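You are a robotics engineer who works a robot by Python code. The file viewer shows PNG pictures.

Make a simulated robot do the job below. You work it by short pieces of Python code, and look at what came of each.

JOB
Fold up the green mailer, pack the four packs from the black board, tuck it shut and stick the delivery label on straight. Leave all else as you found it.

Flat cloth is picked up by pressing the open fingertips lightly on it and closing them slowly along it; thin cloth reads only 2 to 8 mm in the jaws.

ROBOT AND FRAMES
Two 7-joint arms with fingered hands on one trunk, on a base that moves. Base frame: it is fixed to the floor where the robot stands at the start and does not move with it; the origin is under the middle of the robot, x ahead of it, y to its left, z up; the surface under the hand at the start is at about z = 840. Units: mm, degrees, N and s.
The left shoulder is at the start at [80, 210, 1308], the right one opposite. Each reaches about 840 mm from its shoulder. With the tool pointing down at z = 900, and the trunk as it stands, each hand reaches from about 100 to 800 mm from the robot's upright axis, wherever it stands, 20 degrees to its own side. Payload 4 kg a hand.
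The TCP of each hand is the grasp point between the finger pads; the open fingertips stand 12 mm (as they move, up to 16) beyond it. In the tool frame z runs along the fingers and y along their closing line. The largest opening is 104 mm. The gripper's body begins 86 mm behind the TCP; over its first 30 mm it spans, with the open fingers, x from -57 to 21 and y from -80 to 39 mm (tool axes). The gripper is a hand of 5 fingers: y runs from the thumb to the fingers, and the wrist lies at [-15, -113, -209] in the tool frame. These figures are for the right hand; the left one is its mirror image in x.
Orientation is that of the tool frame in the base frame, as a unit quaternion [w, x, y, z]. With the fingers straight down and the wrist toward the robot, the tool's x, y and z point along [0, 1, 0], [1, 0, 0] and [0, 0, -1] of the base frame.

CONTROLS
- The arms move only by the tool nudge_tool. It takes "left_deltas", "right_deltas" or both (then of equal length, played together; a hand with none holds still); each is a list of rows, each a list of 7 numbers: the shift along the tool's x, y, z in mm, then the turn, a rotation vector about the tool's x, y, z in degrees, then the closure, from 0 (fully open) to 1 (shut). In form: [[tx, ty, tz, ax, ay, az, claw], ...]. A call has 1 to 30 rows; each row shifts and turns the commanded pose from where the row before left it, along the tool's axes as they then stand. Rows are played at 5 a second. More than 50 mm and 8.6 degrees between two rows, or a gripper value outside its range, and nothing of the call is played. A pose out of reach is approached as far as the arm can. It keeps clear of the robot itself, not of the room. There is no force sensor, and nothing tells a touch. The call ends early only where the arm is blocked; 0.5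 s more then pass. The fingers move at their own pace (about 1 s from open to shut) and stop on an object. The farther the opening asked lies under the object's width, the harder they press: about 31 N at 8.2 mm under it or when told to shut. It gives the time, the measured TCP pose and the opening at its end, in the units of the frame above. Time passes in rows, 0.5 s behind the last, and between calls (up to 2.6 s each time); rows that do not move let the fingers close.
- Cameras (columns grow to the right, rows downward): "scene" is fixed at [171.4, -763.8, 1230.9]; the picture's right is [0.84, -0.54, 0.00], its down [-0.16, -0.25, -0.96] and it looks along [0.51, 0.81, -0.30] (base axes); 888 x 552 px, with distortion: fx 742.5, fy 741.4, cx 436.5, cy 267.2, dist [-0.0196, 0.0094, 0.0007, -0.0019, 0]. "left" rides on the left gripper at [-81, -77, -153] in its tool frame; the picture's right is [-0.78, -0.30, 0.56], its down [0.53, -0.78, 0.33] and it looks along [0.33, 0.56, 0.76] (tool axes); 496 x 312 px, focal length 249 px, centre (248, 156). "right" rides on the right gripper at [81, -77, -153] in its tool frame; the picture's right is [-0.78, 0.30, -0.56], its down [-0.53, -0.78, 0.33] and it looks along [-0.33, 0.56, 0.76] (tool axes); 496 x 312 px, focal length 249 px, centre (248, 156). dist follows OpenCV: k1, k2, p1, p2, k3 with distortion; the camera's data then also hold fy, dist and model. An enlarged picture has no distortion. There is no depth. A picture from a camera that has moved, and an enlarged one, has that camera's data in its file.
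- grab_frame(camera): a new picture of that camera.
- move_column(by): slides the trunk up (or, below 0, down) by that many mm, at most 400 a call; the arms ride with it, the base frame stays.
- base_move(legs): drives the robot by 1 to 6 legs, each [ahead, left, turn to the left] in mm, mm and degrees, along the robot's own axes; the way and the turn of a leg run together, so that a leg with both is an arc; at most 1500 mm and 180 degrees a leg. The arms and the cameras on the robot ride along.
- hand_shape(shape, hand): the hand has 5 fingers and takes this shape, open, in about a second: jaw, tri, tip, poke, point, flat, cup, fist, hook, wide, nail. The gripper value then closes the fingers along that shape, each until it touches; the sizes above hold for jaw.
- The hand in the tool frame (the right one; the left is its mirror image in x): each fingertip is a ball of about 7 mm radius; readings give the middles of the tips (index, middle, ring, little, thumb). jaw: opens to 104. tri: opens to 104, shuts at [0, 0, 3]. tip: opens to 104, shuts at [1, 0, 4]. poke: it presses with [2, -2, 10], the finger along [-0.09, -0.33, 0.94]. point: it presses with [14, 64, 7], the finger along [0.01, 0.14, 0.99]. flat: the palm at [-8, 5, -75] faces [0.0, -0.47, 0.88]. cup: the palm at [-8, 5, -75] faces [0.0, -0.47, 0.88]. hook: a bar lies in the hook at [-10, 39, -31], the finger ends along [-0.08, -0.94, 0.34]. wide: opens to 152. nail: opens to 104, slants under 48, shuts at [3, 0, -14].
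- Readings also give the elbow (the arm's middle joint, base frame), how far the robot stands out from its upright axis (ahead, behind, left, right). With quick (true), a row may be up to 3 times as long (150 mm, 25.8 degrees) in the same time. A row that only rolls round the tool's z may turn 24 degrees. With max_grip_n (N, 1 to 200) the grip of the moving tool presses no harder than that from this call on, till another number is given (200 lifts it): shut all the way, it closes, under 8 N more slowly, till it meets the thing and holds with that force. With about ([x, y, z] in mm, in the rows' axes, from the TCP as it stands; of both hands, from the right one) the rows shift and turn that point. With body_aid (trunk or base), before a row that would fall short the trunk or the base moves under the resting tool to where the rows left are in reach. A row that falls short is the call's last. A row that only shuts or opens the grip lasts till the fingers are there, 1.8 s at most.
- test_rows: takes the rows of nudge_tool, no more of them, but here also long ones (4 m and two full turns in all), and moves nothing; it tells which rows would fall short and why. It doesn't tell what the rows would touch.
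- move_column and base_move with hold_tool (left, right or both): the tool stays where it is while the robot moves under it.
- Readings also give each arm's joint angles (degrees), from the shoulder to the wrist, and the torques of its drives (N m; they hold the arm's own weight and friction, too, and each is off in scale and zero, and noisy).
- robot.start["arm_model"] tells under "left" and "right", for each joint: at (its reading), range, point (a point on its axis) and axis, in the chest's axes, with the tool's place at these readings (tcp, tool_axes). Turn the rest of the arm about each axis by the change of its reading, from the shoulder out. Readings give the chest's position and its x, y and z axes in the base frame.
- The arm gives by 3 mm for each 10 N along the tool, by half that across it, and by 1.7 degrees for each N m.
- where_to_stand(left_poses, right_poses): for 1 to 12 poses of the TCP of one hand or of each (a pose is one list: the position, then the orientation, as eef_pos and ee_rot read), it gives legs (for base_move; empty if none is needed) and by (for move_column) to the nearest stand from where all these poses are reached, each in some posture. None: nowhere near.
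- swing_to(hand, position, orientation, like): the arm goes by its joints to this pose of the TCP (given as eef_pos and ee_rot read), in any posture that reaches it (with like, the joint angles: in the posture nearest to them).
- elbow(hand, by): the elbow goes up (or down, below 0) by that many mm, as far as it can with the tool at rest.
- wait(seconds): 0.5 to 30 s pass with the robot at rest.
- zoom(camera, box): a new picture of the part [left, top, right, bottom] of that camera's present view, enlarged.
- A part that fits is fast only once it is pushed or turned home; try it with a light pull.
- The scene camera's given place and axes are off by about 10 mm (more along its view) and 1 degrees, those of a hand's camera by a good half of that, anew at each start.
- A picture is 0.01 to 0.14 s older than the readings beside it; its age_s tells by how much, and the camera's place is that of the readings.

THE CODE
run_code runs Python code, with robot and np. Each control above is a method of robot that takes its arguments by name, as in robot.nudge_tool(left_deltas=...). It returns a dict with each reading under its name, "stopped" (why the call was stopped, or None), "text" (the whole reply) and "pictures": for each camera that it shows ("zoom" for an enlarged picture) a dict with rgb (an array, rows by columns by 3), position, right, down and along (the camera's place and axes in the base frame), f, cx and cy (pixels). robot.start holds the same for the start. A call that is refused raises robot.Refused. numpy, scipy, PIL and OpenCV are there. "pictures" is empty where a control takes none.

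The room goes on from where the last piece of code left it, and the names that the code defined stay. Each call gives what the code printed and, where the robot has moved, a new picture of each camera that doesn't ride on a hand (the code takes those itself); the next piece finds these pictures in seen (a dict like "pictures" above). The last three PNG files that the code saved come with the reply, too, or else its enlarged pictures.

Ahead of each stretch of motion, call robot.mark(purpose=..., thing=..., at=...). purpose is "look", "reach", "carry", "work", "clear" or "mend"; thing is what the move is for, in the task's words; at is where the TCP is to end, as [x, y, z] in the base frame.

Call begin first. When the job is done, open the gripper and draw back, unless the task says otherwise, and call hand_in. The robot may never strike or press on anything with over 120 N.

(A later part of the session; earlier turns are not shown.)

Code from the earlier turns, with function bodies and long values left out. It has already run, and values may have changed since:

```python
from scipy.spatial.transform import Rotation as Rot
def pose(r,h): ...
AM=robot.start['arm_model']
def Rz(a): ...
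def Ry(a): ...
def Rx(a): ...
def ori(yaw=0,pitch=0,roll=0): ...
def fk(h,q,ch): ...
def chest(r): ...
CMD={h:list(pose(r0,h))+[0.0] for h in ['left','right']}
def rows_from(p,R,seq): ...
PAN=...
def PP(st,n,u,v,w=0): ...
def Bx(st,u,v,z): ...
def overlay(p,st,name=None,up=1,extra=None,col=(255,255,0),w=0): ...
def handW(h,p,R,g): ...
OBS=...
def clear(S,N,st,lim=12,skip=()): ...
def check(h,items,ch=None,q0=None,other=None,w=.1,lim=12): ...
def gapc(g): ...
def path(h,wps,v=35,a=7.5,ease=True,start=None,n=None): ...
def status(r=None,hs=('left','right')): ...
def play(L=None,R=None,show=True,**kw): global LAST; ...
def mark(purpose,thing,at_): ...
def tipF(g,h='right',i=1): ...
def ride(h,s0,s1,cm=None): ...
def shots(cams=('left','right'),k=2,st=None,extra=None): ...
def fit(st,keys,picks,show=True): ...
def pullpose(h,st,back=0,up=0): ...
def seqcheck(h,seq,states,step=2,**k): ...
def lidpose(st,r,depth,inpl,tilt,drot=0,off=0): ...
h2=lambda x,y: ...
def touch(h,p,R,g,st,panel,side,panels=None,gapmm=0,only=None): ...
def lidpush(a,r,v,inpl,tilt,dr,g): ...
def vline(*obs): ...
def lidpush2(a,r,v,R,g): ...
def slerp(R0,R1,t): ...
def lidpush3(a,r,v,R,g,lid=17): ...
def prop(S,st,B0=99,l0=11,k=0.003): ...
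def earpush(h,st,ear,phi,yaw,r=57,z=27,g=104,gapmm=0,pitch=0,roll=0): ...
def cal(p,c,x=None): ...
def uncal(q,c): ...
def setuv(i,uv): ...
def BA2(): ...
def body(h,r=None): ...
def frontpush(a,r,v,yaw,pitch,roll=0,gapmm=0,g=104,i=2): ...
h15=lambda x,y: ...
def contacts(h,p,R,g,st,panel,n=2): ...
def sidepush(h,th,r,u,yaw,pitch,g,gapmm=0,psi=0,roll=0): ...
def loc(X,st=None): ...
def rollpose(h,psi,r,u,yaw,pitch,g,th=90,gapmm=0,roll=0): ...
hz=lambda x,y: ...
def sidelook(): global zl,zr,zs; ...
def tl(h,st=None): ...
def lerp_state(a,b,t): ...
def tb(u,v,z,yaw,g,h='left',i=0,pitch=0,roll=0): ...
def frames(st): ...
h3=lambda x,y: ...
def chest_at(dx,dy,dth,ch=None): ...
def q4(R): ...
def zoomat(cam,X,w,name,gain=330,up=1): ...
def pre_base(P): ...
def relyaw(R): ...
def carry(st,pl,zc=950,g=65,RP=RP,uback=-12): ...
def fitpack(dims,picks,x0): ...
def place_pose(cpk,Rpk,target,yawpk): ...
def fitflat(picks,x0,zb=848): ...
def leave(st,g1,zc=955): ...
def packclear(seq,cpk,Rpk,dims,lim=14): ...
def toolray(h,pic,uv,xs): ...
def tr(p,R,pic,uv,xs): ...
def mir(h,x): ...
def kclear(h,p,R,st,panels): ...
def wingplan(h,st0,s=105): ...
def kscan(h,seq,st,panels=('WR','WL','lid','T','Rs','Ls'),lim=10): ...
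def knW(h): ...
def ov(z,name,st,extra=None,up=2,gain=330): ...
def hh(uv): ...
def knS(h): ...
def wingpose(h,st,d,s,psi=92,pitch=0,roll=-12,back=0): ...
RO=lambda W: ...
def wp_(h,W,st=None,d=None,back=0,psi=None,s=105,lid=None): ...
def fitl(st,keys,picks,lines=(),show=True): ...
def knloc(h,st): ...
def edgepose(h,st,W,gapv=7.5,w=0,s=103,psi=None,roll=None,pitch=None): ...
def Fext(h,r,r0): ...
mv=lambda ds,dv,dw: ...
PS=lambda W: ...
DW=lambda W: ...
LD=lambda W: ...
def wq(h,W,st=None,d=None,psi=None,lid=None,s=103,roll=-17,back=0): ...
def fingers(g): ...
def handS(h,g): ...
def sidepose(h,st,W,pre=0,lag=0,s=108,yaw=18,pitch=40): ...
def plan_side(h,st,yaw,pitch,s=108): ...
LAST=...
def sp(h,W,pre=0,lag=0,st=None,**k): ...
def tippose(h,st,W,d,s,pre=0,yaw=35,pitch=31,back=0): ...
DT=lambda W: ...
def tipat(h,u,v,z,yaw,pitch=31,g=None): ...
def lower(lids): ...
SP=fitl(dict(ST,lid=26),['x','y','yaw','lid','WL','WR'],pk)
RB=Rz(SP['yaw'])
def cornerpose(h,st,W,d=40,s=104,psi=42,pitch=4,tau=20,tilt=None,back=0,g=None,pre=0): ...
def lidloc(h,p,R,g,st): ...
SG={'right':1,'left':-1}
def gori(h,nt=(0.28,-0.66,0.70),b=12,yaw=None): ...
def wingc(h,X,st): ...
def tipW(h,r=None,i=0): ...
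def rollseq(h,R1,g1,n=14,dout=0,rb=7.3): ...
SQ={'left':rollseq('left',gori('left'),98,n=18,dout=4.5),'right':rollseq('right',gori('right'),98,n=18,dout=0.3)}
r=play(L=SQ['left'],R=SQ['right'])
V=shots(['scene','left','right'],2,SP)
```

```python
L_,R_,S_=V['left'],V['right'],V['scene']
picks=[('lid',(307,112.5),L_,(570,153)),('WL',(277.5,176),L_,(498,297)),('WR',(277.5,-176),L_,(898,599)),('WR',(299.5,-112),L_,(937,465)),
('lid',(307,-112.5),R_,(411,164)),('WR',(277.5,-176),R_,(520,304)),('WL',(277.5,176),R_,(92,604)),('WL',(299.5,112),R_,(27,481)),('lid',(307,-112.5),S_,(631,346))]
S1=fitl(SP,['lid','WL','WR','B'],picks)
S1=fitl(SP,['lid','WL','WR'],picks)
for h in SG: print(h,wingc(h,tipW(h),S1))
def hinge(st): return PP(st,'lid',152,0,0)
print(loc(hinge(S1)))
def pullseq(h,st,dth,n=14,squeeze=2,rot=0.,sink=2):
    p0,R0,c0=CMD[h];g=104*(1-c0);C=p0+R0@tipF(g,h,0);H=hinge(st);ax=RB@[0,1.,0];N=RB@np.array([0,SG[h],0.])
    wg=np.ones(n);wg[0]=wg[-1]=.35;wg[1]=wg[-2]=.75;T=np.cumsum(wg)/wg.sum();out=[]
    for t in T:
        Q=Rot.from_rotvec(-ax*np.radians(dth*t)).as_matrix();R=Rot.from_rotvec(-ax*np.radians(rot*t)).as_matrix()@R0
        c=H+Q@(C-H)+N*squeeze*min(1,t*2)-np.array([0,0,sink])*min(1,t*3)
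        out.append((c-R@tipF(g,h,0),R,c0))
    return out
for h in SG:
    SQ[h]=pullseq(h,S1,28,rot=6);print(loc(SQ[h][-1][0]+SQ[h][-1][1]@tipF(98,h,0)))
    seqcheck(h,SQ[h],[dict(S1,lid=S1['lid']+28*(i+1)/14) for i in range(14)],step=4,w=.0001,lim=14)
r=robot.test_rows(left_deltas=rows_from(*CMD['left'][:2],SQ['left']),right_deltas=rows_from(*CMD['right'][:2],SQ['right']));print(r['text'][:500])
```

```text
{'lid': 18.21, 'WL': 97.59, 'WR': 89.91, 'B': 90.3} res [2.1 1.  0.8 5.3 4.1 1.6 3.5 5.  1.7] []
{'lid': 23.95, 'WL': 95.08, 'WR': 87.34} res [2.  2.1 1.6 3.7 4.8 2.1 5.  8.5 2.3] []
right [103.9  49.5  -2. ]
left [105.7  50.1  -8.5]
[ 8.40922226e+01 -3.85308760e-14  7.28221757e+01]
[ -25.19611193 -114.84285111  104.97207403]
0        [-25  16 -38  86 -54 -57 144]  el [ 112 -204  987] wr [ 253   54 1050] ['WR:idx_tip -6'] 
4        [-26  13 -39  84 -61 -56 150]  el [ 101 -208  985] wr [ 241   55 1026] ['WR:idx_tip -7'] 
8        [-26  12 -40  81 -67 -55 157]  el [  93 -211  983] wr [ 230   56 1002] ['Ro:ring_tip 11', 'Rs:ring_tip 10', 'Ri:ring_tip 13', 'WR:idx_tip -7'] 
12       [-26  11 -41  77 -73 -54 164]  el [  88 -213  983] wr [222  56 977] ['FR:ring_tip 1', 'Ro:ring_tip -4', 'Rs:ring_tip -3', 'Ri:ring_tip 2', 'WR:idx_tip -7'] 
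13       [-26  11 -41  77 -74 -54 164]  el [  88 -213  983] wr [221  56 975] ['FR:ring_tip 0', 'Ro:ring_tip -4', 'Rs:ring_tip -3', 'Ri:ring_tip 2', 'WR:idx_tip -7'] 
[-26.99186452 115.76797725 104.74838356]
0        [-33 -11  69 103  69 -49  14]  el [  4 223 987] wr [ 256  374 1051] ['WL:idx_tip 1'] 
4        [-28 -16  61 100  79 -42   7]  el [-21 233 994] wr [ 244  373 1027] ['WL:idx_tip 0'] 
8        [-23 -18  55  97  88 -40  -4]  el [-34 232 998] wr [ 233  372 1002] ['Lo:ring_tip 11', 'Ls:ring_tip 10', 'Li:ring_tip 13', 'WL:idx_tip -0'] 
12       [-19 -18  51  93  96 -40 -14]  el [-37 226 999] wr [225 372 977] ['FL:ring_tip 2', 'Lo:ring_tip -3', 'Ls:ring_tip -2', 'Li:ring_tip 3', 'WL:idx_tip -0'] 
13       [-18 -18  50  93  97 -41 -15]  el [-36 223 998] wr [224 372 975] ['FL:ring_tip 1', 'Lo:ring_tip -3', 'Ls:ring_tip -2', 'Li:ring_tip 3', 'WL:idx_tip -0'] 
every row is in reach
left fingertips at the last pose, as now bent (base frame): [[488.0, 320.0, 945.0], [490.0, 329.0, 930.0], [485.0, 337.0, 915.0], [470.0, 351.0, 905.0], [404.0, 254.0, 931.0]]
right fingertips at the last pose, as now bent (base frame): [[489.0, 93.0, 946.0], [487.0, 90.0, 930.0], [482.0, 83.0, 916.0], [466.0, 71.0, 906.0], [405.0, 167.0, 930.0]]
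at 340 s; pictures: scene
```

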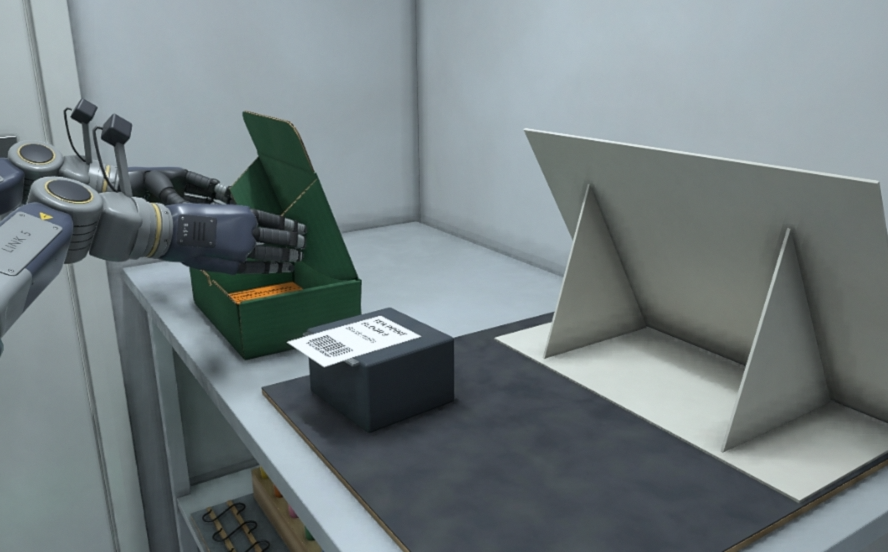

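```python
Z1=zoomat('right',PP(S1,'WR',215,-150),110,'z1.png')
Z2=zoomat('left',PP(S1,'WL',215,150),110,'z2.png')
Z3=zoomat('scene',Bx(S1,50,-120,80),150,'z3.png')
for z,n in ((Z1,'z1.png'),(Z2,'z2.png'),(Z3,'z3.png')): print(z['rgb'].shape)
```

```text
(312, 496, 3)
(312, 496, 3)
(549, 888, 3)
at 340 s; pictures: z1.png, z2.png, z3.png
```

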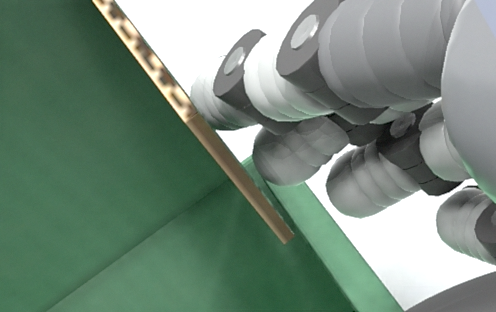

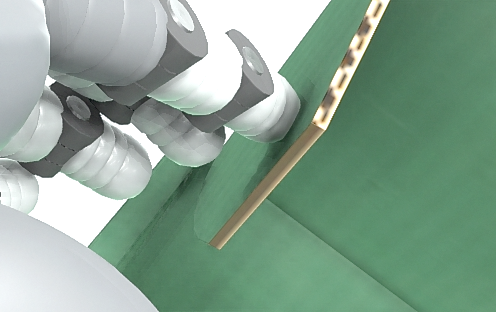

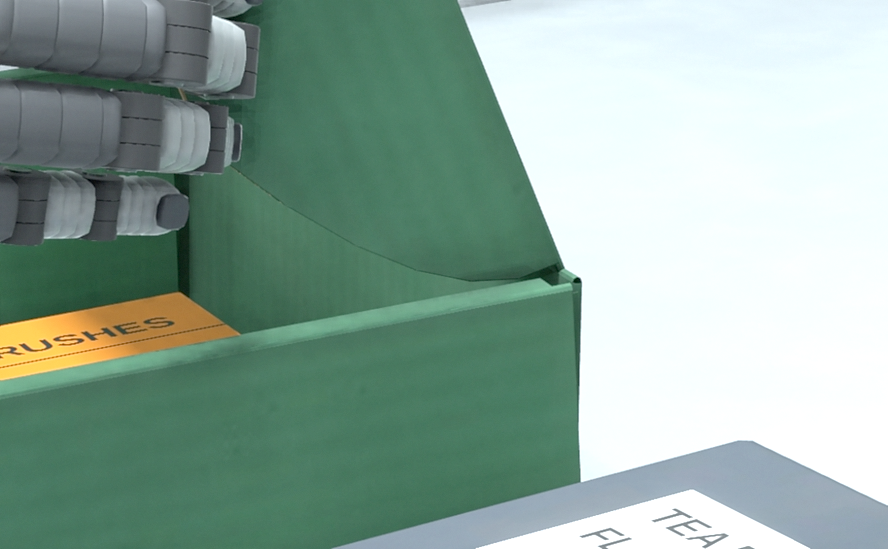

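```python
for c in ('left','right'):
    T=frames(S1)['lid'];x=T[0].T@(V[c]['position']-T[1]);print(c,(x-[152,0,0]).round(1), 'edge-on W',90-np.degrees(np.arctan2(abs(x[1])-112,x[2])))
picks2=[('WR',(277.5,-176,0),Z1,(190,118)),('WR',(220,-176,0),Z1,(288,240)),('WL',(277.5,176,0),Z2,(320,126)),('WL',(220,176,0),Z2,(215,246))]
S2=fitl(dict(S1,z=841.5),['lid','WL','WR','y','z','x'],picks+picks2)
for h in SG: print(h,wingc(h,tipW(h),S2))
overlay(Z1,S2,'z1.png',up=2);overlay(Z2,S2,'z2.png',up=2);overlay(Z3,S2,'z3.png',up=1)
```

```text
left [287.1 113.8 182.6] edge-on W 89.43496322581348
right [ 285.4 -115.9  171. ] edge-on W 88.69444213859396
{'lid': 22.61, 'WL': 99.82, 'WR': 88.22, 'y': 211.98, 'z': 841.91, 'x': 511.75} res [1.2 1.  0.4 5.  2.3 2.2 2.9 1.5 2.5 2.  2.8 1.3 0.6] []
right [100.7  47.2  -5.5]
left [102.5  47.4  -9.6]
at 340 s; pictures: z1.png, z2.png, z3.png
```

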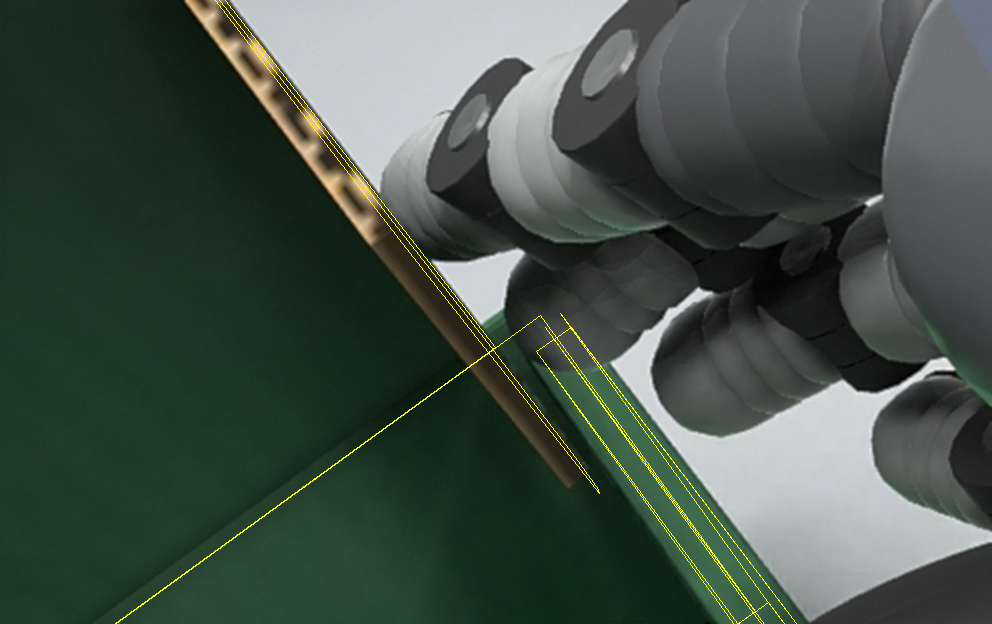

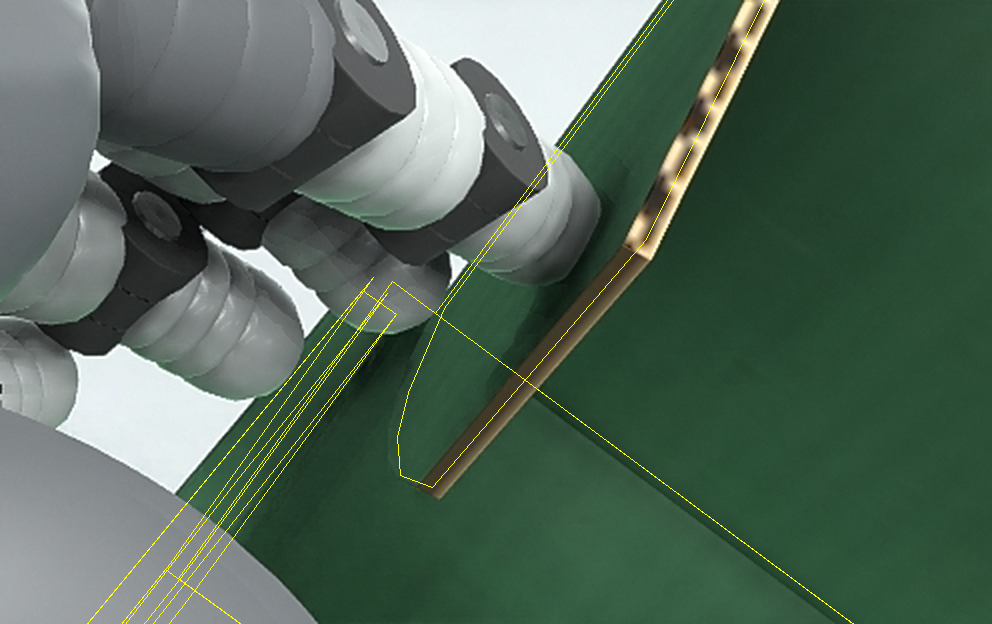

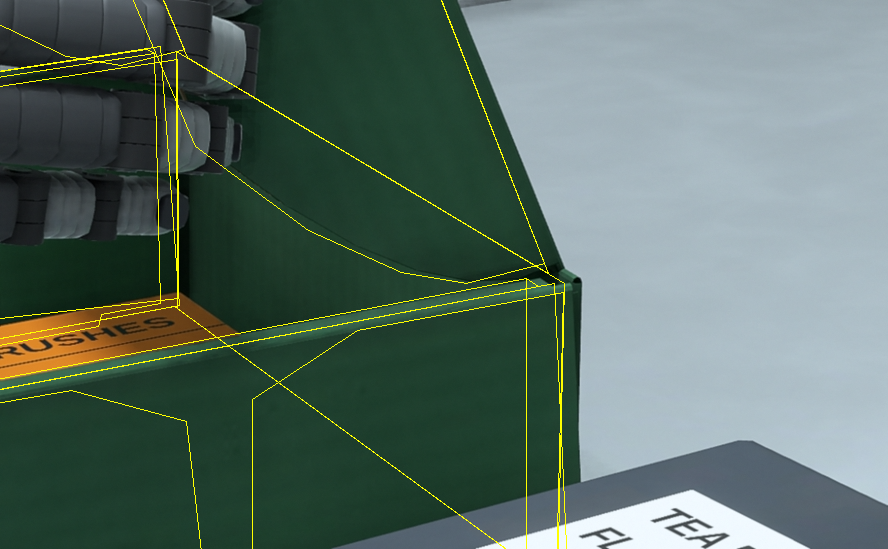

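```python
SP=dict(SP,lid=24,WL=99,WR=90.5,y=212.0)
def pullseq(h,st,dth,n=14,squeeze=0,pron=0.,sink=0,rb=7.3):
    p0,R0,c0=CMD[h];g=104*(1-c0);C=p0+R0@tipF(g,h,0);H=hinge(st);ax=RB@[0,1.,0];N=RB@np.array([0,SG[h],0.])
    wg=np.ones(n)
    if n>4: wg[0]=wg[-1]=.35;wg[1]=wg[-2]=.75
    T=np.cumsum(wg)/wg.sum();out=[]
    for t in T:
        Q=Rot.from_rotvec(-ax*np.radians(dth*t)).as_matrix();w=-SG[h]*RB@np.array([1.,0,0])*np.radians(pron*t);R=Rot.from_rotvec(w).as_matrix()@R0
        c=H+Q@(C-H)+N*squeeze*min(1,t*2)-np.array([0,0,sink])*min(1,t*3)-np.cross(w,N*rb)
        out.append((c-R@tipF(g,h,0),R,c0))
    return out
SQ={'left':pullseq('left',SP,7,n=4,squeeze=-1.5,sink=1),'right':pullseq('right',SP,7,n=4,squeeze=3.5,sink=1)}
mark('work','lid of the green mailer: draw it down with the wings inside',SQ['right'][-1][0])
r=play(L=SQ['left'],R=SQ['right'])
SP=dict(SP,lid=31,WL=97,WR=95)
for h in SG: print(h,loc(tipW(h)).round(1),wingc(h,tipW(h),SP))
V=shots(['scene','left','right'],2,SP)
```

```text
rows 4 t 341.8 chest [-21.7, -3.7, 1280.1] 
left pos [464.1 295.  980.9] err [-0.9 -1.5  0.9] rot err [-0.  -0.2  0.2] gap 95.3 q [-31.0, -15.1, 64.9, 102.4, 73.6, -44.7, 12.5] el [-17.4, 233.8, 993.3]
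   tips [[-5.2, 49.0, 4.9], [10.7, 56.4, 3.6], [28.2, 56.0, 0.0], [43.1, 53.3, -17.0], [0.2, -57.2, 1.7]] tq [-2.05, -0.6, 1.02, 6.63, 0.76, 0.14, -0.08]
right pos [463.5 127.8 979.6] err [-0.8 -1.6  0.1] rot err [-0.2 -0.1  0. ] gap 96.8 q [-25.7, 14.5, -38.7, 85.5, -56.4, -57.4, 146.6] el [108.0, -208.5, 983.1]
   tips [[6.1, 56.4, 4.3], [-11.7, 56.4, 4.0], [-26.8, 56.1, 0.3], [-41.8, 50.7, -15.9], [0.3, -56.8, 2.3]] tq [-0.37, 7.77, -0.39, 5.61, -0.78, 0.58, -0.13]
right [  -5.6 -117.4  143. ] [103.2  47.4  -9.6]
left [-13.  109.7 143. ] [106.6  54.5  -4.4]
at 342 s; pictures: scene, scene.png, left.png, right.png
```

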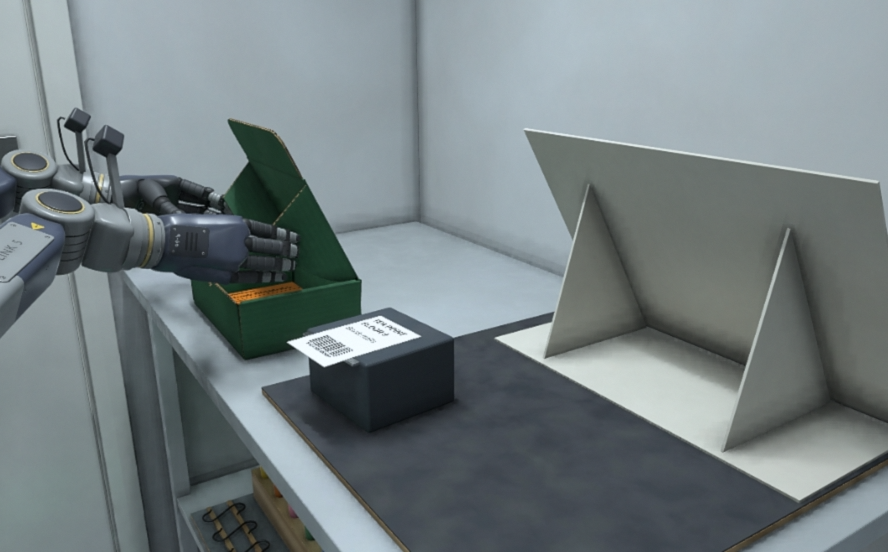

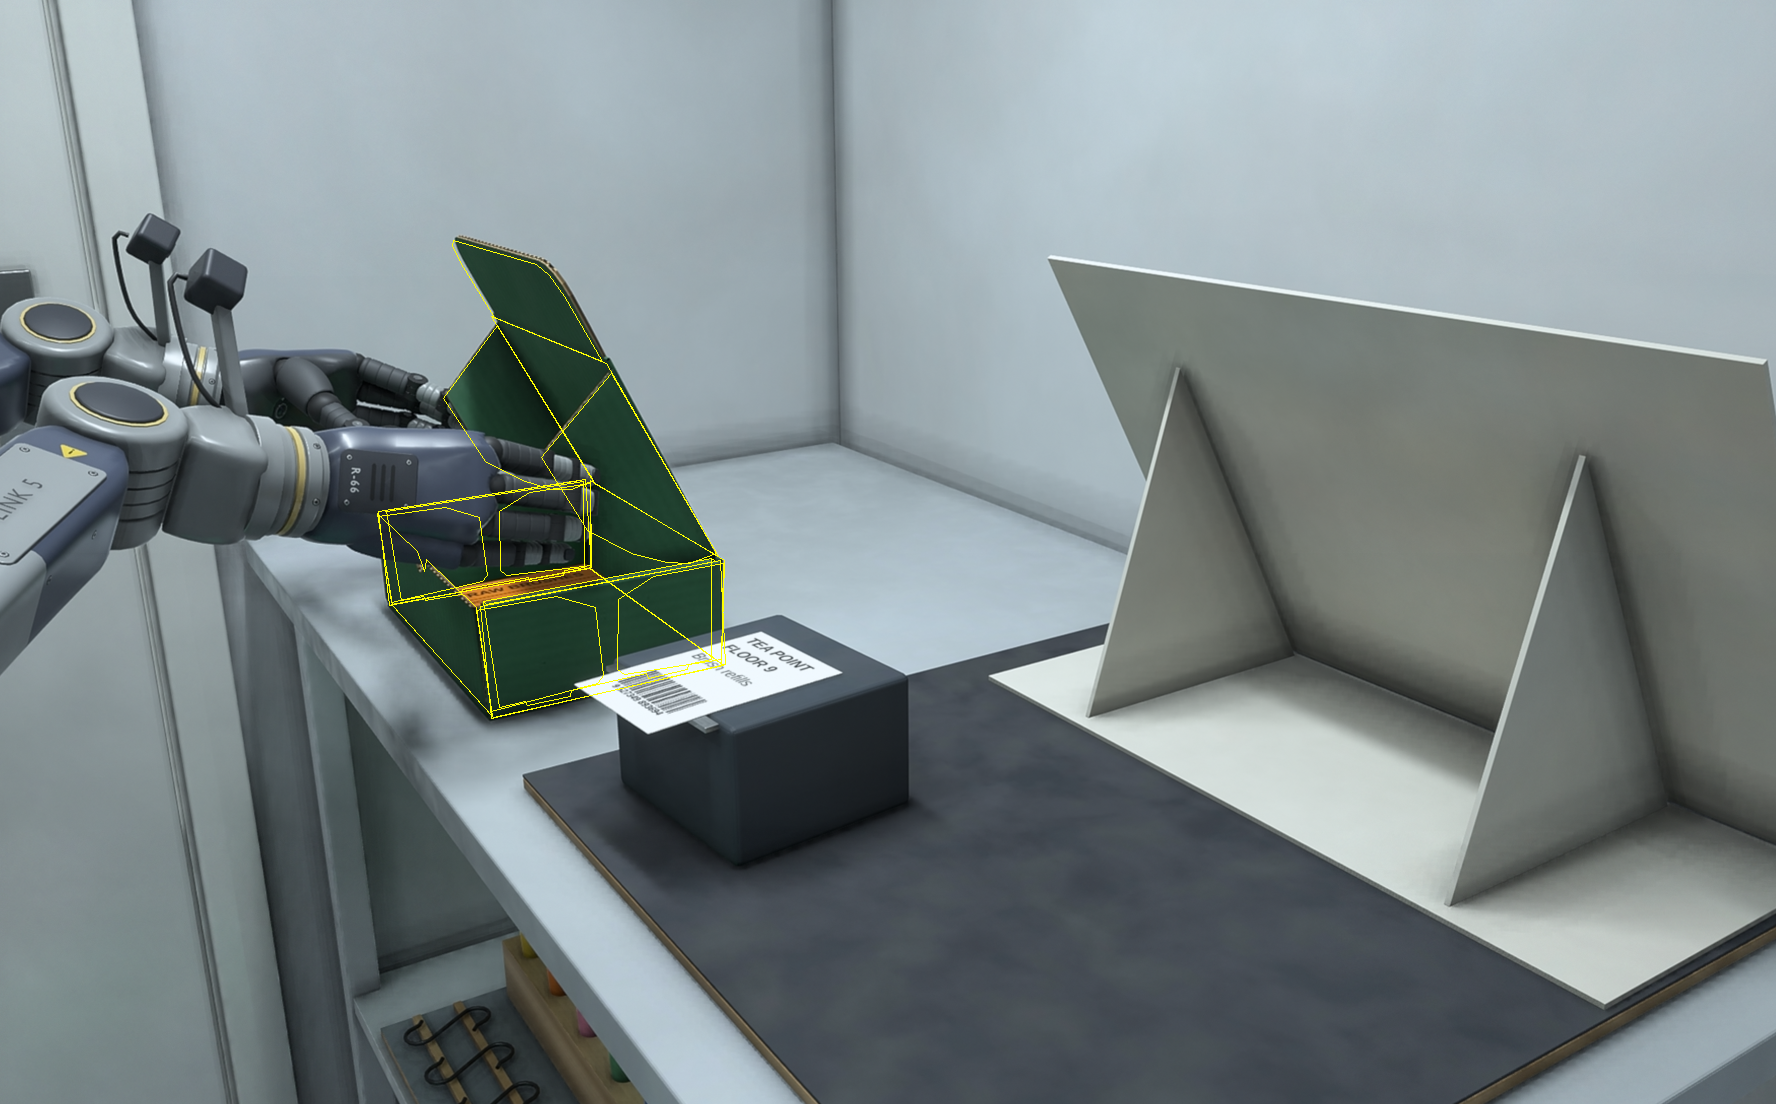

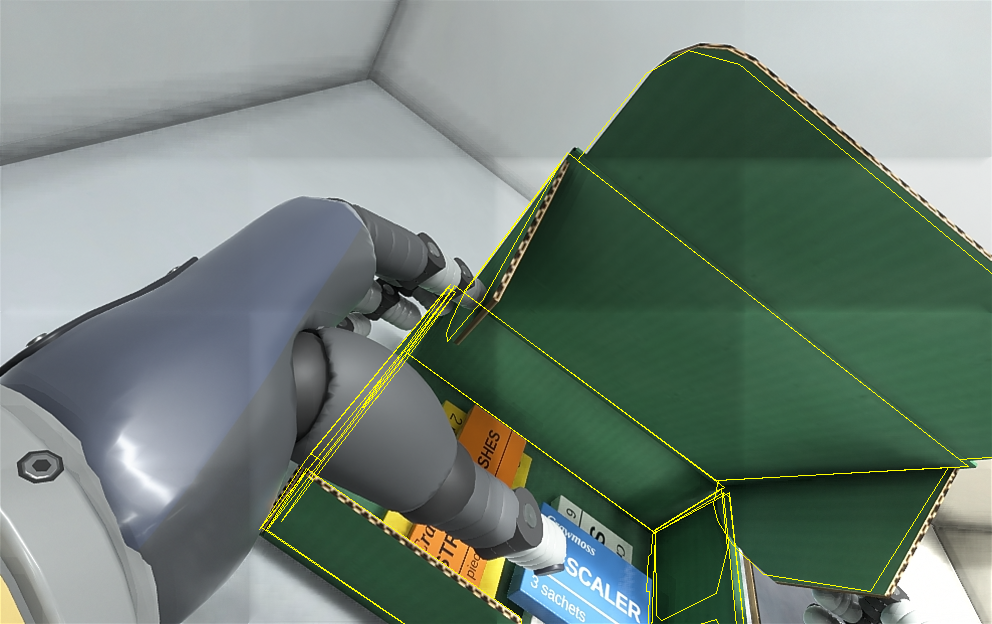

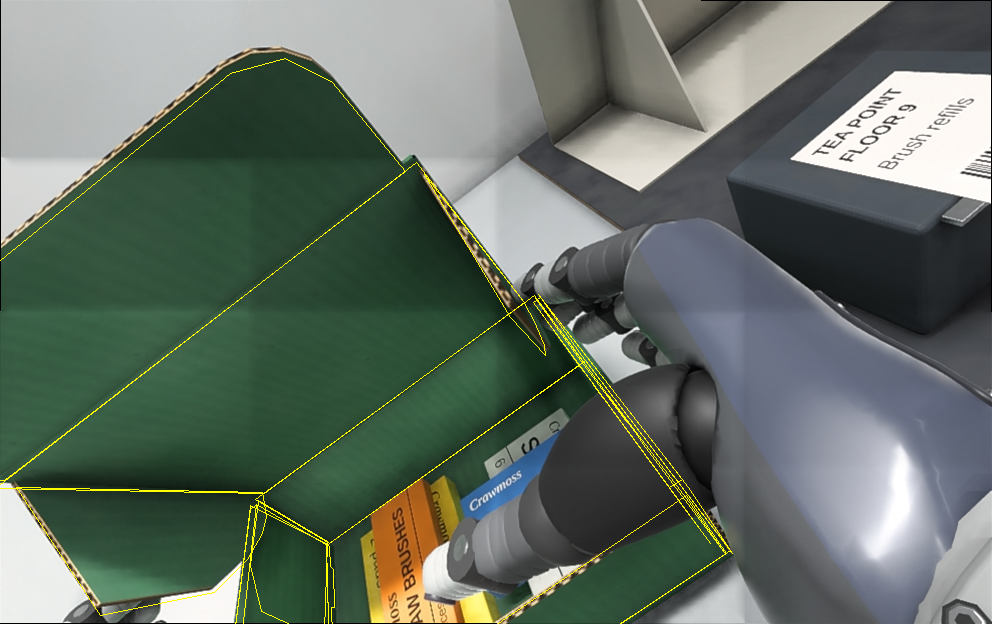

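```python
Z1=zoomat('right',PP(SP,'WR',225,-150),110,'z1.png')
Z2=zoomat('left',PP(SP,'WL',225,150),110,'z2.png')
Z3=zoomat('scene',Bx(SP,30,-120,100),150,'z3.png')
r=robot.grab_frame(camera='scene');print(r.get('left_fingertips'),r.get('right_fingertips'))
```

```text
None None
at 342 s; pictures: z1.png, z2.png, z3.png
```

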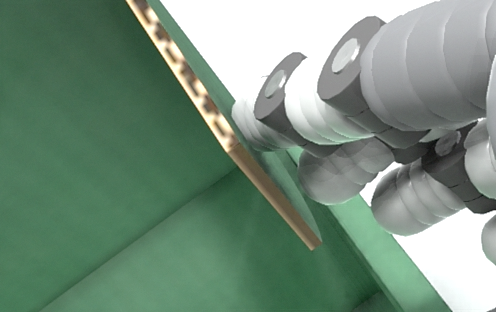

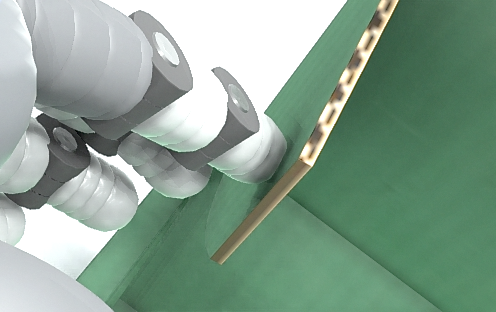

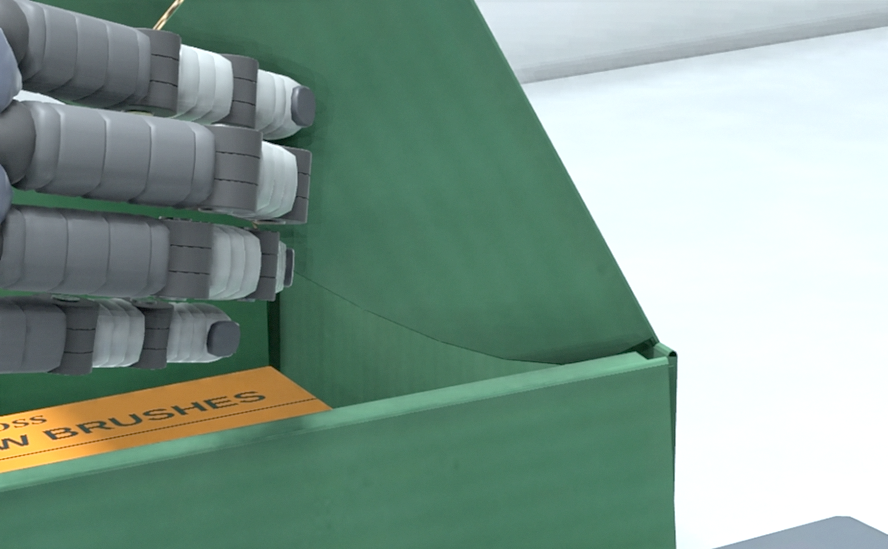

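```python
SQ={'left':pullseq('left',SP,10,n=5,squeeze=-2.5,sink=1),'right':pullseq('right',SP,10,n=5,squeeze=1,sink=1)}
mark('work','lid of the green mailer: draw it down with the wings inside',SQ['right'][-1][0])
r=play(L=SQ['left'],R=SQ['right'])
SP=dict(SP,lid=41,WL=97,WR=94)
for h in SG: print(h,loc(tipW(h)).round(1),wingc(h,tipW(h),SP))
V=shots(['scene','left','right'],2,SP)
```

```text
rows 5 t 343.2 chest [-21.6, -3.4, 1280.1] 
left pos [454.4 297.4 961.3] err [ 0.2 -1.8 -0.7] rot err [-0.  -0.2  0. ] gap 94.9 q [-28.2, -18.0, 60.7, 100.2, 79.6, -42.0, 7.0] el [-29.7, 237.5, 998.0]
   tips [[-6.1, 51.6, 4.3], [10.7, 56.4, 3.6], [28.2, 56.0, 0.0], [43.1, 53.3, -17.0], [0.2, -57.2, 1.7]] tq [-1.19, -1.39, 1.5, 7.48, 0.65, 0.35, -0.01]
right pos [452.5 131.6 961.5] err [-1.   1.  -0.4] rot err [-0.1 -0.   0.1] gap 96.8 q [-26.5, 12.9, -39.3, 83.7, -59.4, -57.0, 150.4] el [99.9, -209.1, 983.9]
   tips [[5.6, 52.9, 5.7], [-11.7, 56.4, 4.0], [-26.8, 56.1, 0.3], [-41.8, 50.7, -15.9], [0.3, -56.8, 2.3]] tq [1.35, 6.84, 0.49, 6.55, -1.1, 0.29, -0.18]
right [ -18.5 -110.6  123.7] [102.4  51.3  -2.1]
left [-20.9 113.8 124.5] [104.4  52.1  -8.2]
at 343 s; pictures: scene, scene.png, left.png, right.png
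```

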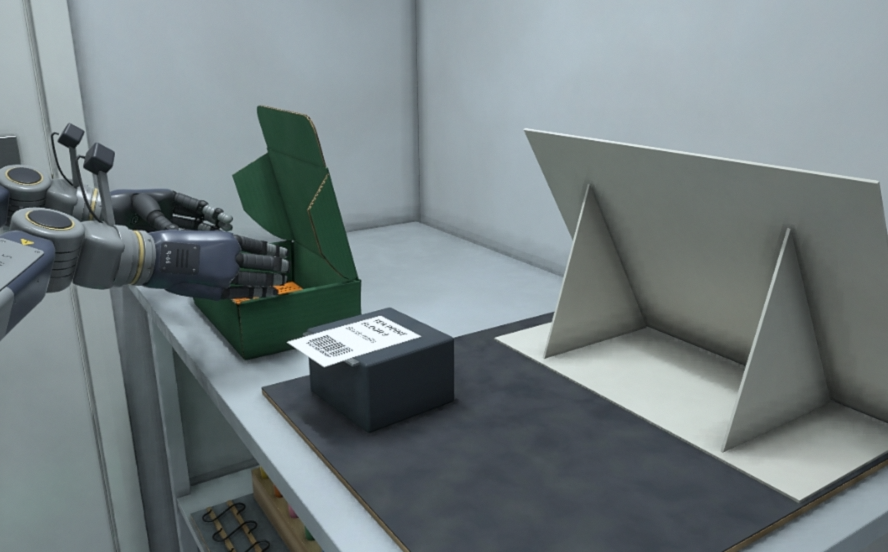

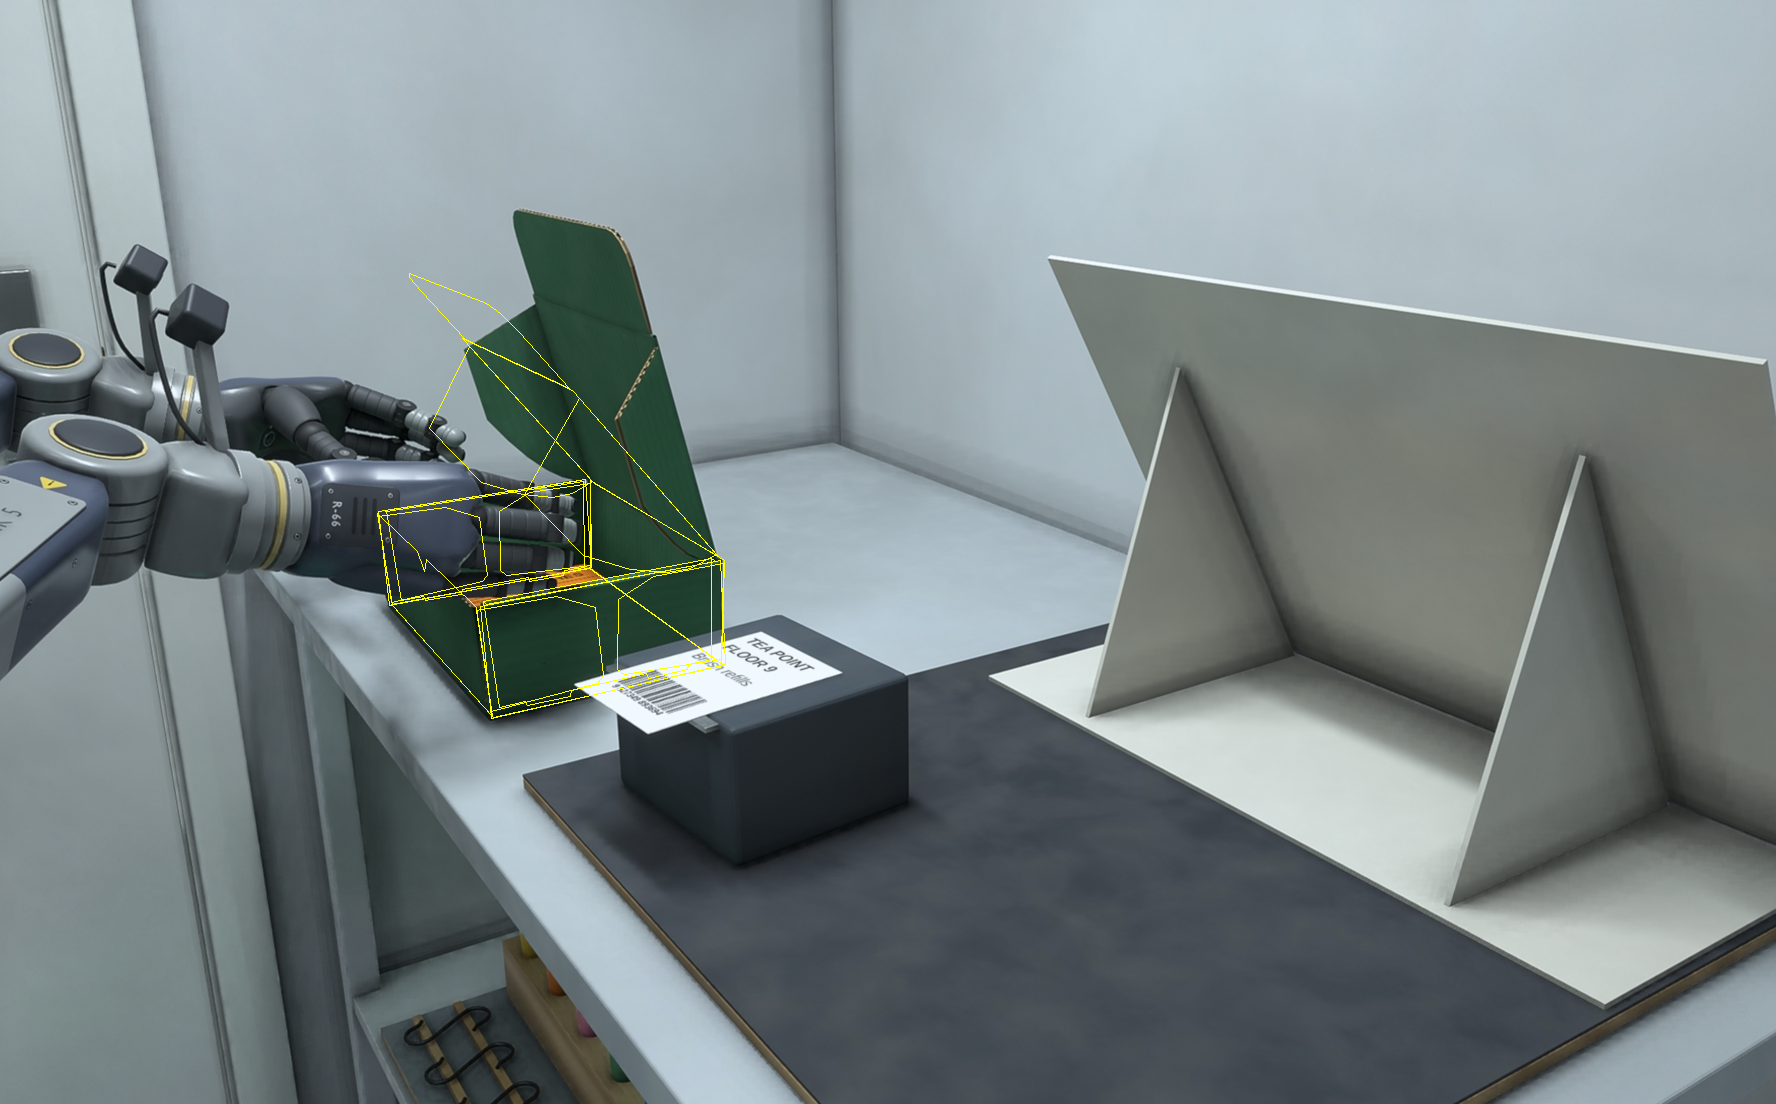

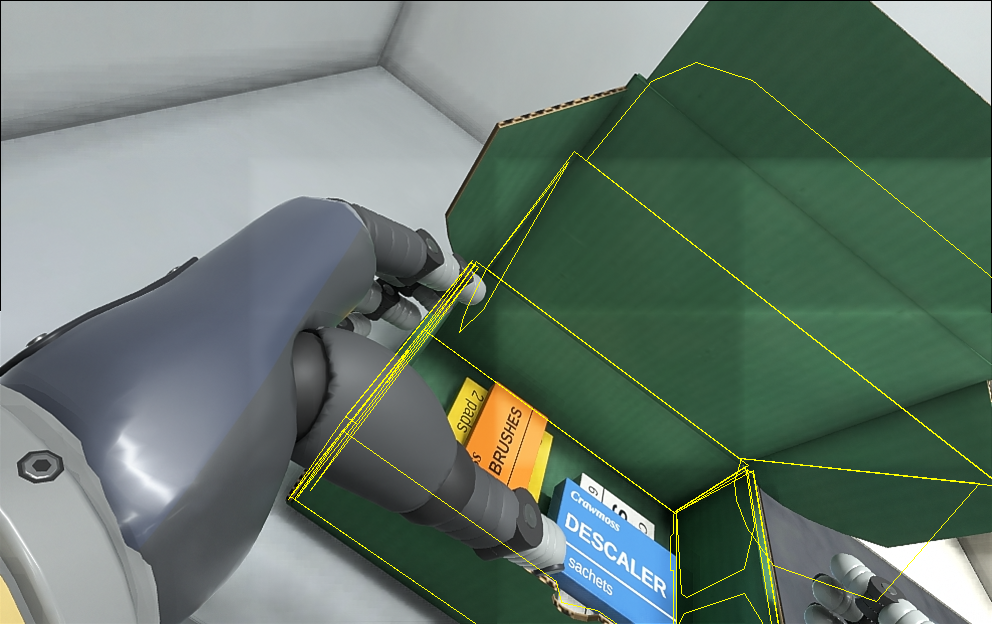

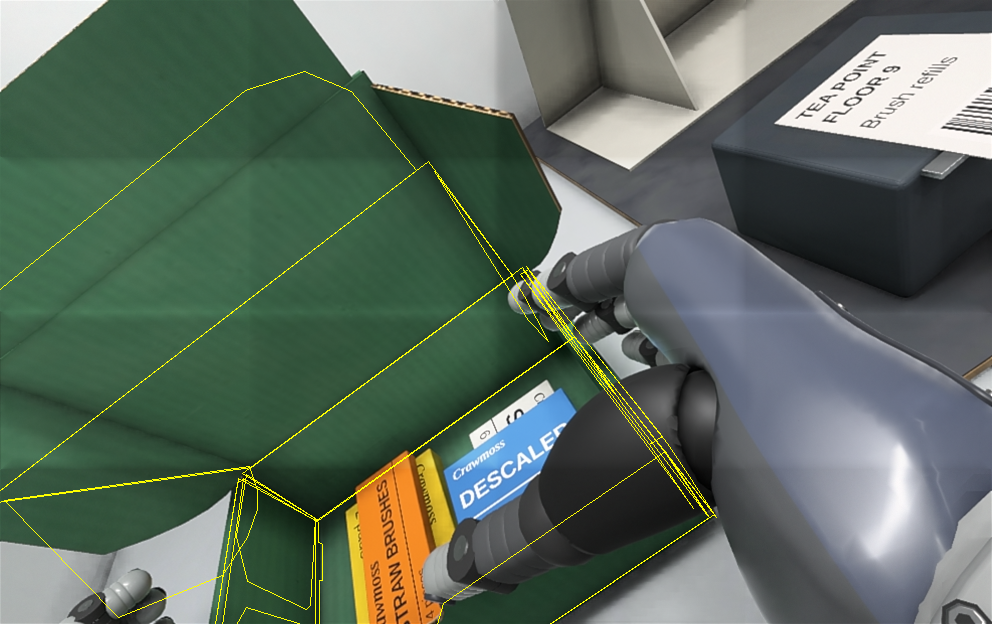

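```python
L_,R_,S_=V['left'],V['right'],V['scene']
picks=[('lid',(307,112.5),L_,(638,75)),('WL',(277.5,176),L_,(498,125)),('WL',(220,176),L_,(446,215)),
('lid',(307,-112.5),R_,(361,72)),('WR',(277.5,-176),R_,(514,116)),('WR',(220,-176),R_,(561,209)),('lid',(307,-112.5),S_,(655,336)),('WR',(277.5,-176),S_,(617,419)),('WL',(277.5,176),S_,(466,349))]
S1=fitl(dict(SP,lid=17,WL=52,WR=52),['lid','WL','WR'],picks)
S2=fitl(dict(S1,z=841.5),['lid','WL','WR','y','z'],picks)
print(LAST['trunk travel left (down, up)'],LAST['stands out'])
for h in SG:
    pts=fk(h,LAST[h+'_joint angles'],chest(LAST))[2];print(h,pts.round(0).tolist(),np.linalg.norm(pts[1]-pts[3]),np.linalg.norm(pts[5]-pts[3]))
```

```text
{'lid': 16.82, 'WL': 58.23, 'WR': 51.81} res [2.7 0.3 0.6 3.1 1.5 1.9 1.4 2.5 1.1] []
{'lid': 17.57, 'WL': 57.97, 'WR': 52.07, 'y': 211.44, 'z': 843.34} res [2.3 0.7 1.1 2.1 1.1 1.5 0.7 1.2 0.4] []
[-654.0, 186.0] [525.0, 270.0, 445.0, 295.0]
right [[45.0, -217.0, 1350.0], [46.0, -217.0, 1280.0], [64.0, -209.0, 1193.0], [98.0, -208.0, 985.0], [139.0, -123.0, 1011.0], [232.0, 58.0, 1024.0], [298.0, 69.0, 1004.0]] 300.6856132444157 300.67185077387416
left [[65.0, 202.0, 1350.0], [65.0, 202.0, 1280.0], [42.0, 216.0, 1195.0], [-31.0, 240.0, 998.0], [56.0, 280.0, 1019.0], [236.0, 376.0, 1023.0], [302.0, 364.0, 1003.0]] 300.6096107271546 300.66886880360755
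at 343 s; pictures: none, as the robot has not moved
```

```python
SP=dict(SP,lid=17.3,WL=58,WR=52,y=211.5,T=0)
S,N=handS('right',3)
for s,n in zip(S,N):
    if n[:3] not in('idx','mid','rin','lit'): print(n,s.round(0))
```

```text
thb [  0. -34. -91.  16.]
thb [  0. -31. -79.  15.]
thb [  0. -27. -66.  13.]
thb [  0. -24. -54.  12.]
th [  0. -23. -49.  10.]
th [  0. -21. -42.  10.]
th [  0. -20. -36.   9.]
th [  0. -18. -30.   9.]
th [  0. -16. -23.   9.]
th [  0. -14. -17.   8.]
th [  0. -13. -10.   8.]
th [  0. -11.  -4.   8.]
th_tip [ 0. -9.  3.  8.]
palm [-44.  15. -90.  13.]
palm [-42.   1. -96.  15.]
palm [ -40.  -14. -103.   18.]
palm [ -37.  -28. -110.   20.]
palm [ -35.  -42. -116.   22.]
palm [-25.  15. -90.  13.]
palm [-25.   1. -96.  15.]
palm [ -25.  -14. -103.   18.]
palm [ -25.  -28. -110.   20.]
palm [ -25.  -42. -116.   22.]
palm [ -6.  15. -90.  13.]
palm [ -6.   1. -96.  15.]
palm [  -6.  -14. -103.   18.]
palm [  -6.  -28. -110.   20.]
palm [  -6.  -42. -116.   22.]
palm [  8.  15. -90.  13.]
palm [  6.   1. -96.  15.]
palm [   4.  -14. -103.   18.]
palm [   2.  -28. -110.   20.]
palm [   0.  -42. -116.   22.]
wrist [ -15.  -72. -150.   42.]
wrist [ -15.  -86. -170.   42.]
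wrist [ -15.  -99. -189.   42.]
wrist [ -15. -113. -209.   42.]
cam [  40.  -77. -153.   20.]
cam [  81.  -77. -153.   24.]
palm [  10.    5. -100.   14.]
at 343 s; pictures: none, as the robot has not moved
```

```python
RB=Rz(SP['yaw'])
def theta(st): return 180-st['B']-st['lid']
def pinchL(st,W=94,s=112,d=37,eps=36,yawin=3,out=0,back=0,g=0):
    b=theta(st)-eps;s2=dict(st,WL=W)
    z=np.array([np.cos(np.radians(b)),0,-np.sin(np.radians(b))]);y=np.array([0,1.,0]);R=np.c_[np.cross(y,z),y,z]
    R=Rz(st['yaw'])@R@Rx(yawin)
    X=PP(s2,'WL',152+s,112+d,0)+Rz(st['yaw'])@np.array([0,out,0])
    return X-R@np.array([0,0,3.+back]),R,gapc(g)
def padR(st,W=96,s=112,d=33,off=0,g=98,R=None):
    R=gori('right') if R is None else R
    return PP(dict(st,WR=W),'WR',152+s,-112-d,-7.5-off)-R@tipF(g,'right',0),R,gapc(g)
def thumbR(st,T,l=48,v=30,pitch=15,yaw=20,g=80,off=0):
    R=Rz(st['yaw'])@ori(yaw,pitch,0)
    return PP(dict(st,T=T),'T',307+l,v,-9.2-off)-R@tipF(g,'right',4),R,gapc(g)
print(pinchL(SP)[1].round(2))
st47=dict(SP,lid=47,WL=94,WR=92)
for eps in (32,36,40,44):
  for th in (47,45):
    st=dict(st47,lid=94-th);p,R,c=pinchL(st,eps=eps);S,N=handW('left',p,R,3)
    Tm=[T for T in range(0,120,2) if not clear(S,N,dict(st,T=T),3,skip=[k for k in PAN if k!='T'])]
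    bad=[T for T in range(0,120,2) if T not in Tm]
    print(eps,th,'Tmax',bad[0] if bad else None,clear(S,N,st,12,skip=('WL',)))
o=check('left',[('g',*pinchL(SP,out=7,g=104)[:2],104,SP),('g',*pinchL(SP)[:2],3,dict(SP,WL=94)),('e',*pinchL(st47)[:2],3,st47)],w=.0001)
```

```text
[[-0.65  0.05  0.76]
 [ 0.01  1.   -0.06]
 [-0.76 -0.03 -0.65]]
32 47 Tmax 66 ['Lo:lit_tip 11', 'Ls:lit_tip 9', 'Li:lit_tip 11']
32 45 Tmax 66 ['FL:lit_tip 11', 'Lo:lit_tip 7', 'Ls:lit_tip 5', 'Li:lit_tip 7']
36 47 Tmax 72 ['Lo:lit_tip 9', 'Ls:lit_tip 8', 'Li:lit_tip 9']
36 45 Tmax 72 ['FL:lit_tip 9', 'Lo:lit_tip 5', 'Ls:lit_tip 3', 'Li:lit_tip 5']
40 47 Tmax 78 ['Lo:lit_tip 8', 'Ls:lit_tip 6', 'Li:lit_tip 8']
40 45 Tmax 78 ['FL:lit_tip 8', 'Lo:lit_tip 4', 'Ls:lit_tip 2', 'Li:lit_tip 4']
44 47 Tmax 82 ['FL:lit_tip 11', 'Lo:lit 7', 'Ls:lit_tip 5', 'Li:lit_tip 7']
44 45 Tmax 82 ['F:lit 10', 'FL:lit_tip 7', 'Lo:lit 2', 'Ls:lit 1', 'Li:lit_tip 3']
g        [-22  15  35 106 -35 -66  91]  el [117 165 986] wr [ 365  228 1146] [] 
g        [-23  15  34 106 -36 -67  92]  el [116 166 986] wr [ 364  221 1146] ['WL:idx_tip -1'] 
e        [-26 -14  27 100 -72 -37 167]  el [-19 239 994] wr [281 222 998] ['Lo:lit_tip 9', 'Ls:lit_tip 8', 'Li:lit_tip 9', 'WL:idx_tip -1']
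at 343 s; pictures: none, as the robot has not moved
```

```python
def slerp(Ra,Rb,t): return Ra@Rot.from_rotvec(Rot.from_matrix(Ra.T@Rb).as_rotvec()*t).as_matrix()
EPS=39
gL=pinchL(SP,eps=EPS,out=8,g=104)
aL=pinchL(SP,eps=EPS,out=16,back=42,g=104)
aL=(aL[0],slerp(CMD['left'][1],gL[1],.7),aL[2])
A={'left':path('left',[aL,gL],v=30,a=6.5)}
gR=padR(SP,W=52,d=38,off=8)
aR=(gR[0]+RB@np.array([-48,-24,-18.]),gR[1],gR[2])
A['right']=path('right',[aR,gR],v=30,n=len(A['left']))
print(len(A['left']),len(A['right']))
for h in SG:
    print(h);seqcheck(h,A[h],SP,step=1,w=.0001,lim=14)
def handsep(a,b):
    Sa,Na=handW('left',a[0],a[1],104*(1-a[2]));Sb,Nb=handW('right',b[0],b[1],104*(1-b[2]))
    d=np.linalg.norm(Sa[:,None,:3]-Sb[None,:,:3],axis=-1)-Sa[:,None,3]-Sb[None,:,3];i,j=np.unravel_index(d.argmin(),d.shape);return f'{Na[i]}-{Nb[j]} {d.min():.0f}'
print([handsep(a,b) for a,b in zip(A['left'],A['right'])])
st47=dict(SP,lid=47,WL=94,WR=96)
B_={'left':[pinchL(SP,eps=EPS)]+[pinchL(dict(SP,lid=l),eps=EPS) for l in (25,32,40,47)],'right':[padR(SP)]+[padR(dict(SP,lid=l)) for l in (25,32,40,47)]}
print([handsep(a,b) for a,b in zip(B_['left'],B_['right'])])
r=robot.test_rows(left_deltas=rows_from(*CMD['left'][:2],A['left']+B_['left']),right_deltas=rows_from(*CMD['right'][:2],A['right']+B_['right']));print(r['text'][:900])
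```

```text
10 10
right
0        [-25  12 -39  85 -59 -56 149]  el [  93 -211  984] wr [ 235   50 1026] [] 
1        [-23   9 -38  89 -59 -54 146]  el [  80 -218  982] wr [ 235   35 1033] [] 
2        [-21   7 -36  92 -58 -52 142]  el [  67 -223  981] wr [ 236   19 1041] [] 
3        [-20   5 -35  95 -56 -50 139]  el [  60 -225  980] wr [ 238    7 1048] [] 
4        [-19   5 -34  97 -55 -50 136]  el [  58 -226  980] wr [ 240    2 1055] [] 
5        [-19   6 -34  97 -53 -50 135]  el [  63 -224  980] wr [ 244    2 1061] [] 
6        [-19   8 -34  96 -51 -51 134]  el [  74 -221  981] wr [ 255    5 1066] ['WR:idx_tip 9'] 
7        [-20  12 -33  93 -49 -51 134]  el [  92 -215  983] wr [ 270   11 1071] ['WR:idx_tip 5'] 
8        [-21  15 -33  91 -48 -52 134]  el [ 108 -209  986] wr [ 283   20 1074] ['WR:mid_tip 6'] 
9        [-21  17 -33  89 -47 -52 134]  el [ 116 -205  988] wr [ 289   25 1075] ['WR:mid_tip 6'] 
left
0        [-28 -17  62 102  73 -43  13]  el [-25 235 995] wr [ 238  375 1036] [] 
1        [-26 -14  62 107  62 -44  24]  el [-16 228 992] wr [ 240  368 1062] [] 
2        [-25 -10  61 112  47 -47  36]  el [  2 215 987] wr [ 246  355 1091] ['WL:idx_tip 9'] 
3        [-23  -6  59 115  33 -50  46]  el [ 23 204 983] wr [ 256  340 1114] [] 
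4        [-24  -1  56 117  19 -53  55]  el [ 43 195 980] wr [ 269  323 1131] [] 
5        [-25   3  54 117   6 -56  64]  el [ 62 186 980] wr [ 286  303 1143] [] 
6        [-27   7  52 116  -8 -58  72]  el [ 79 176 981] wr [ 305  282 1149] [] 
7        [-30  11  49 113 -21 -59  81]  el [ 93 166 983] wr [ 328  258 1147] [] 
8        [-32  13  48 109 -31 -60  88]  el [103 158 985] wr [ 348  238 1140] [] 
9        [-33  15  47 106 -35 -61  91]  el [108 154 987] wr [ 358  229 1136] [] 
['th_tip-th_tip 87', 'th_tip-th_tip 110', 'th_tip-th_tip 136', 'th_tip-th_tip 155', 'th_tip-th_tip 165', 'th_tip-th_tip 168', 'th_tip-th_tip 165', 'wrist-cam 142', 'wrist-cam 114', 'wrist-cam 99']
['wrist-cam 59', 'wrist-cam 64', 'wrist-wrist 73', 'wrist-th_tip 69', 'wrist-th_tip 66']
every row is in reach
left fingertips at the last pose, as now bent (base frame): [[504.0, 372.0, 976.0], [502.0, 376.0, 960.0], [496.0, 377.0, 943.0], [477.0, 375.0, 931.0], [494.0, 264.0, 972.0]]
right fingertips at the last pose, as now bent (base frame): [[496.0, 99.0, 972.0], [493.0, 91.0, 957.0], [487.0, 84.0, 943.0], [470.0, 72.0, 935.0], [411.0, 168.0, 966.0]]
at 343 s; pictures: scene
```

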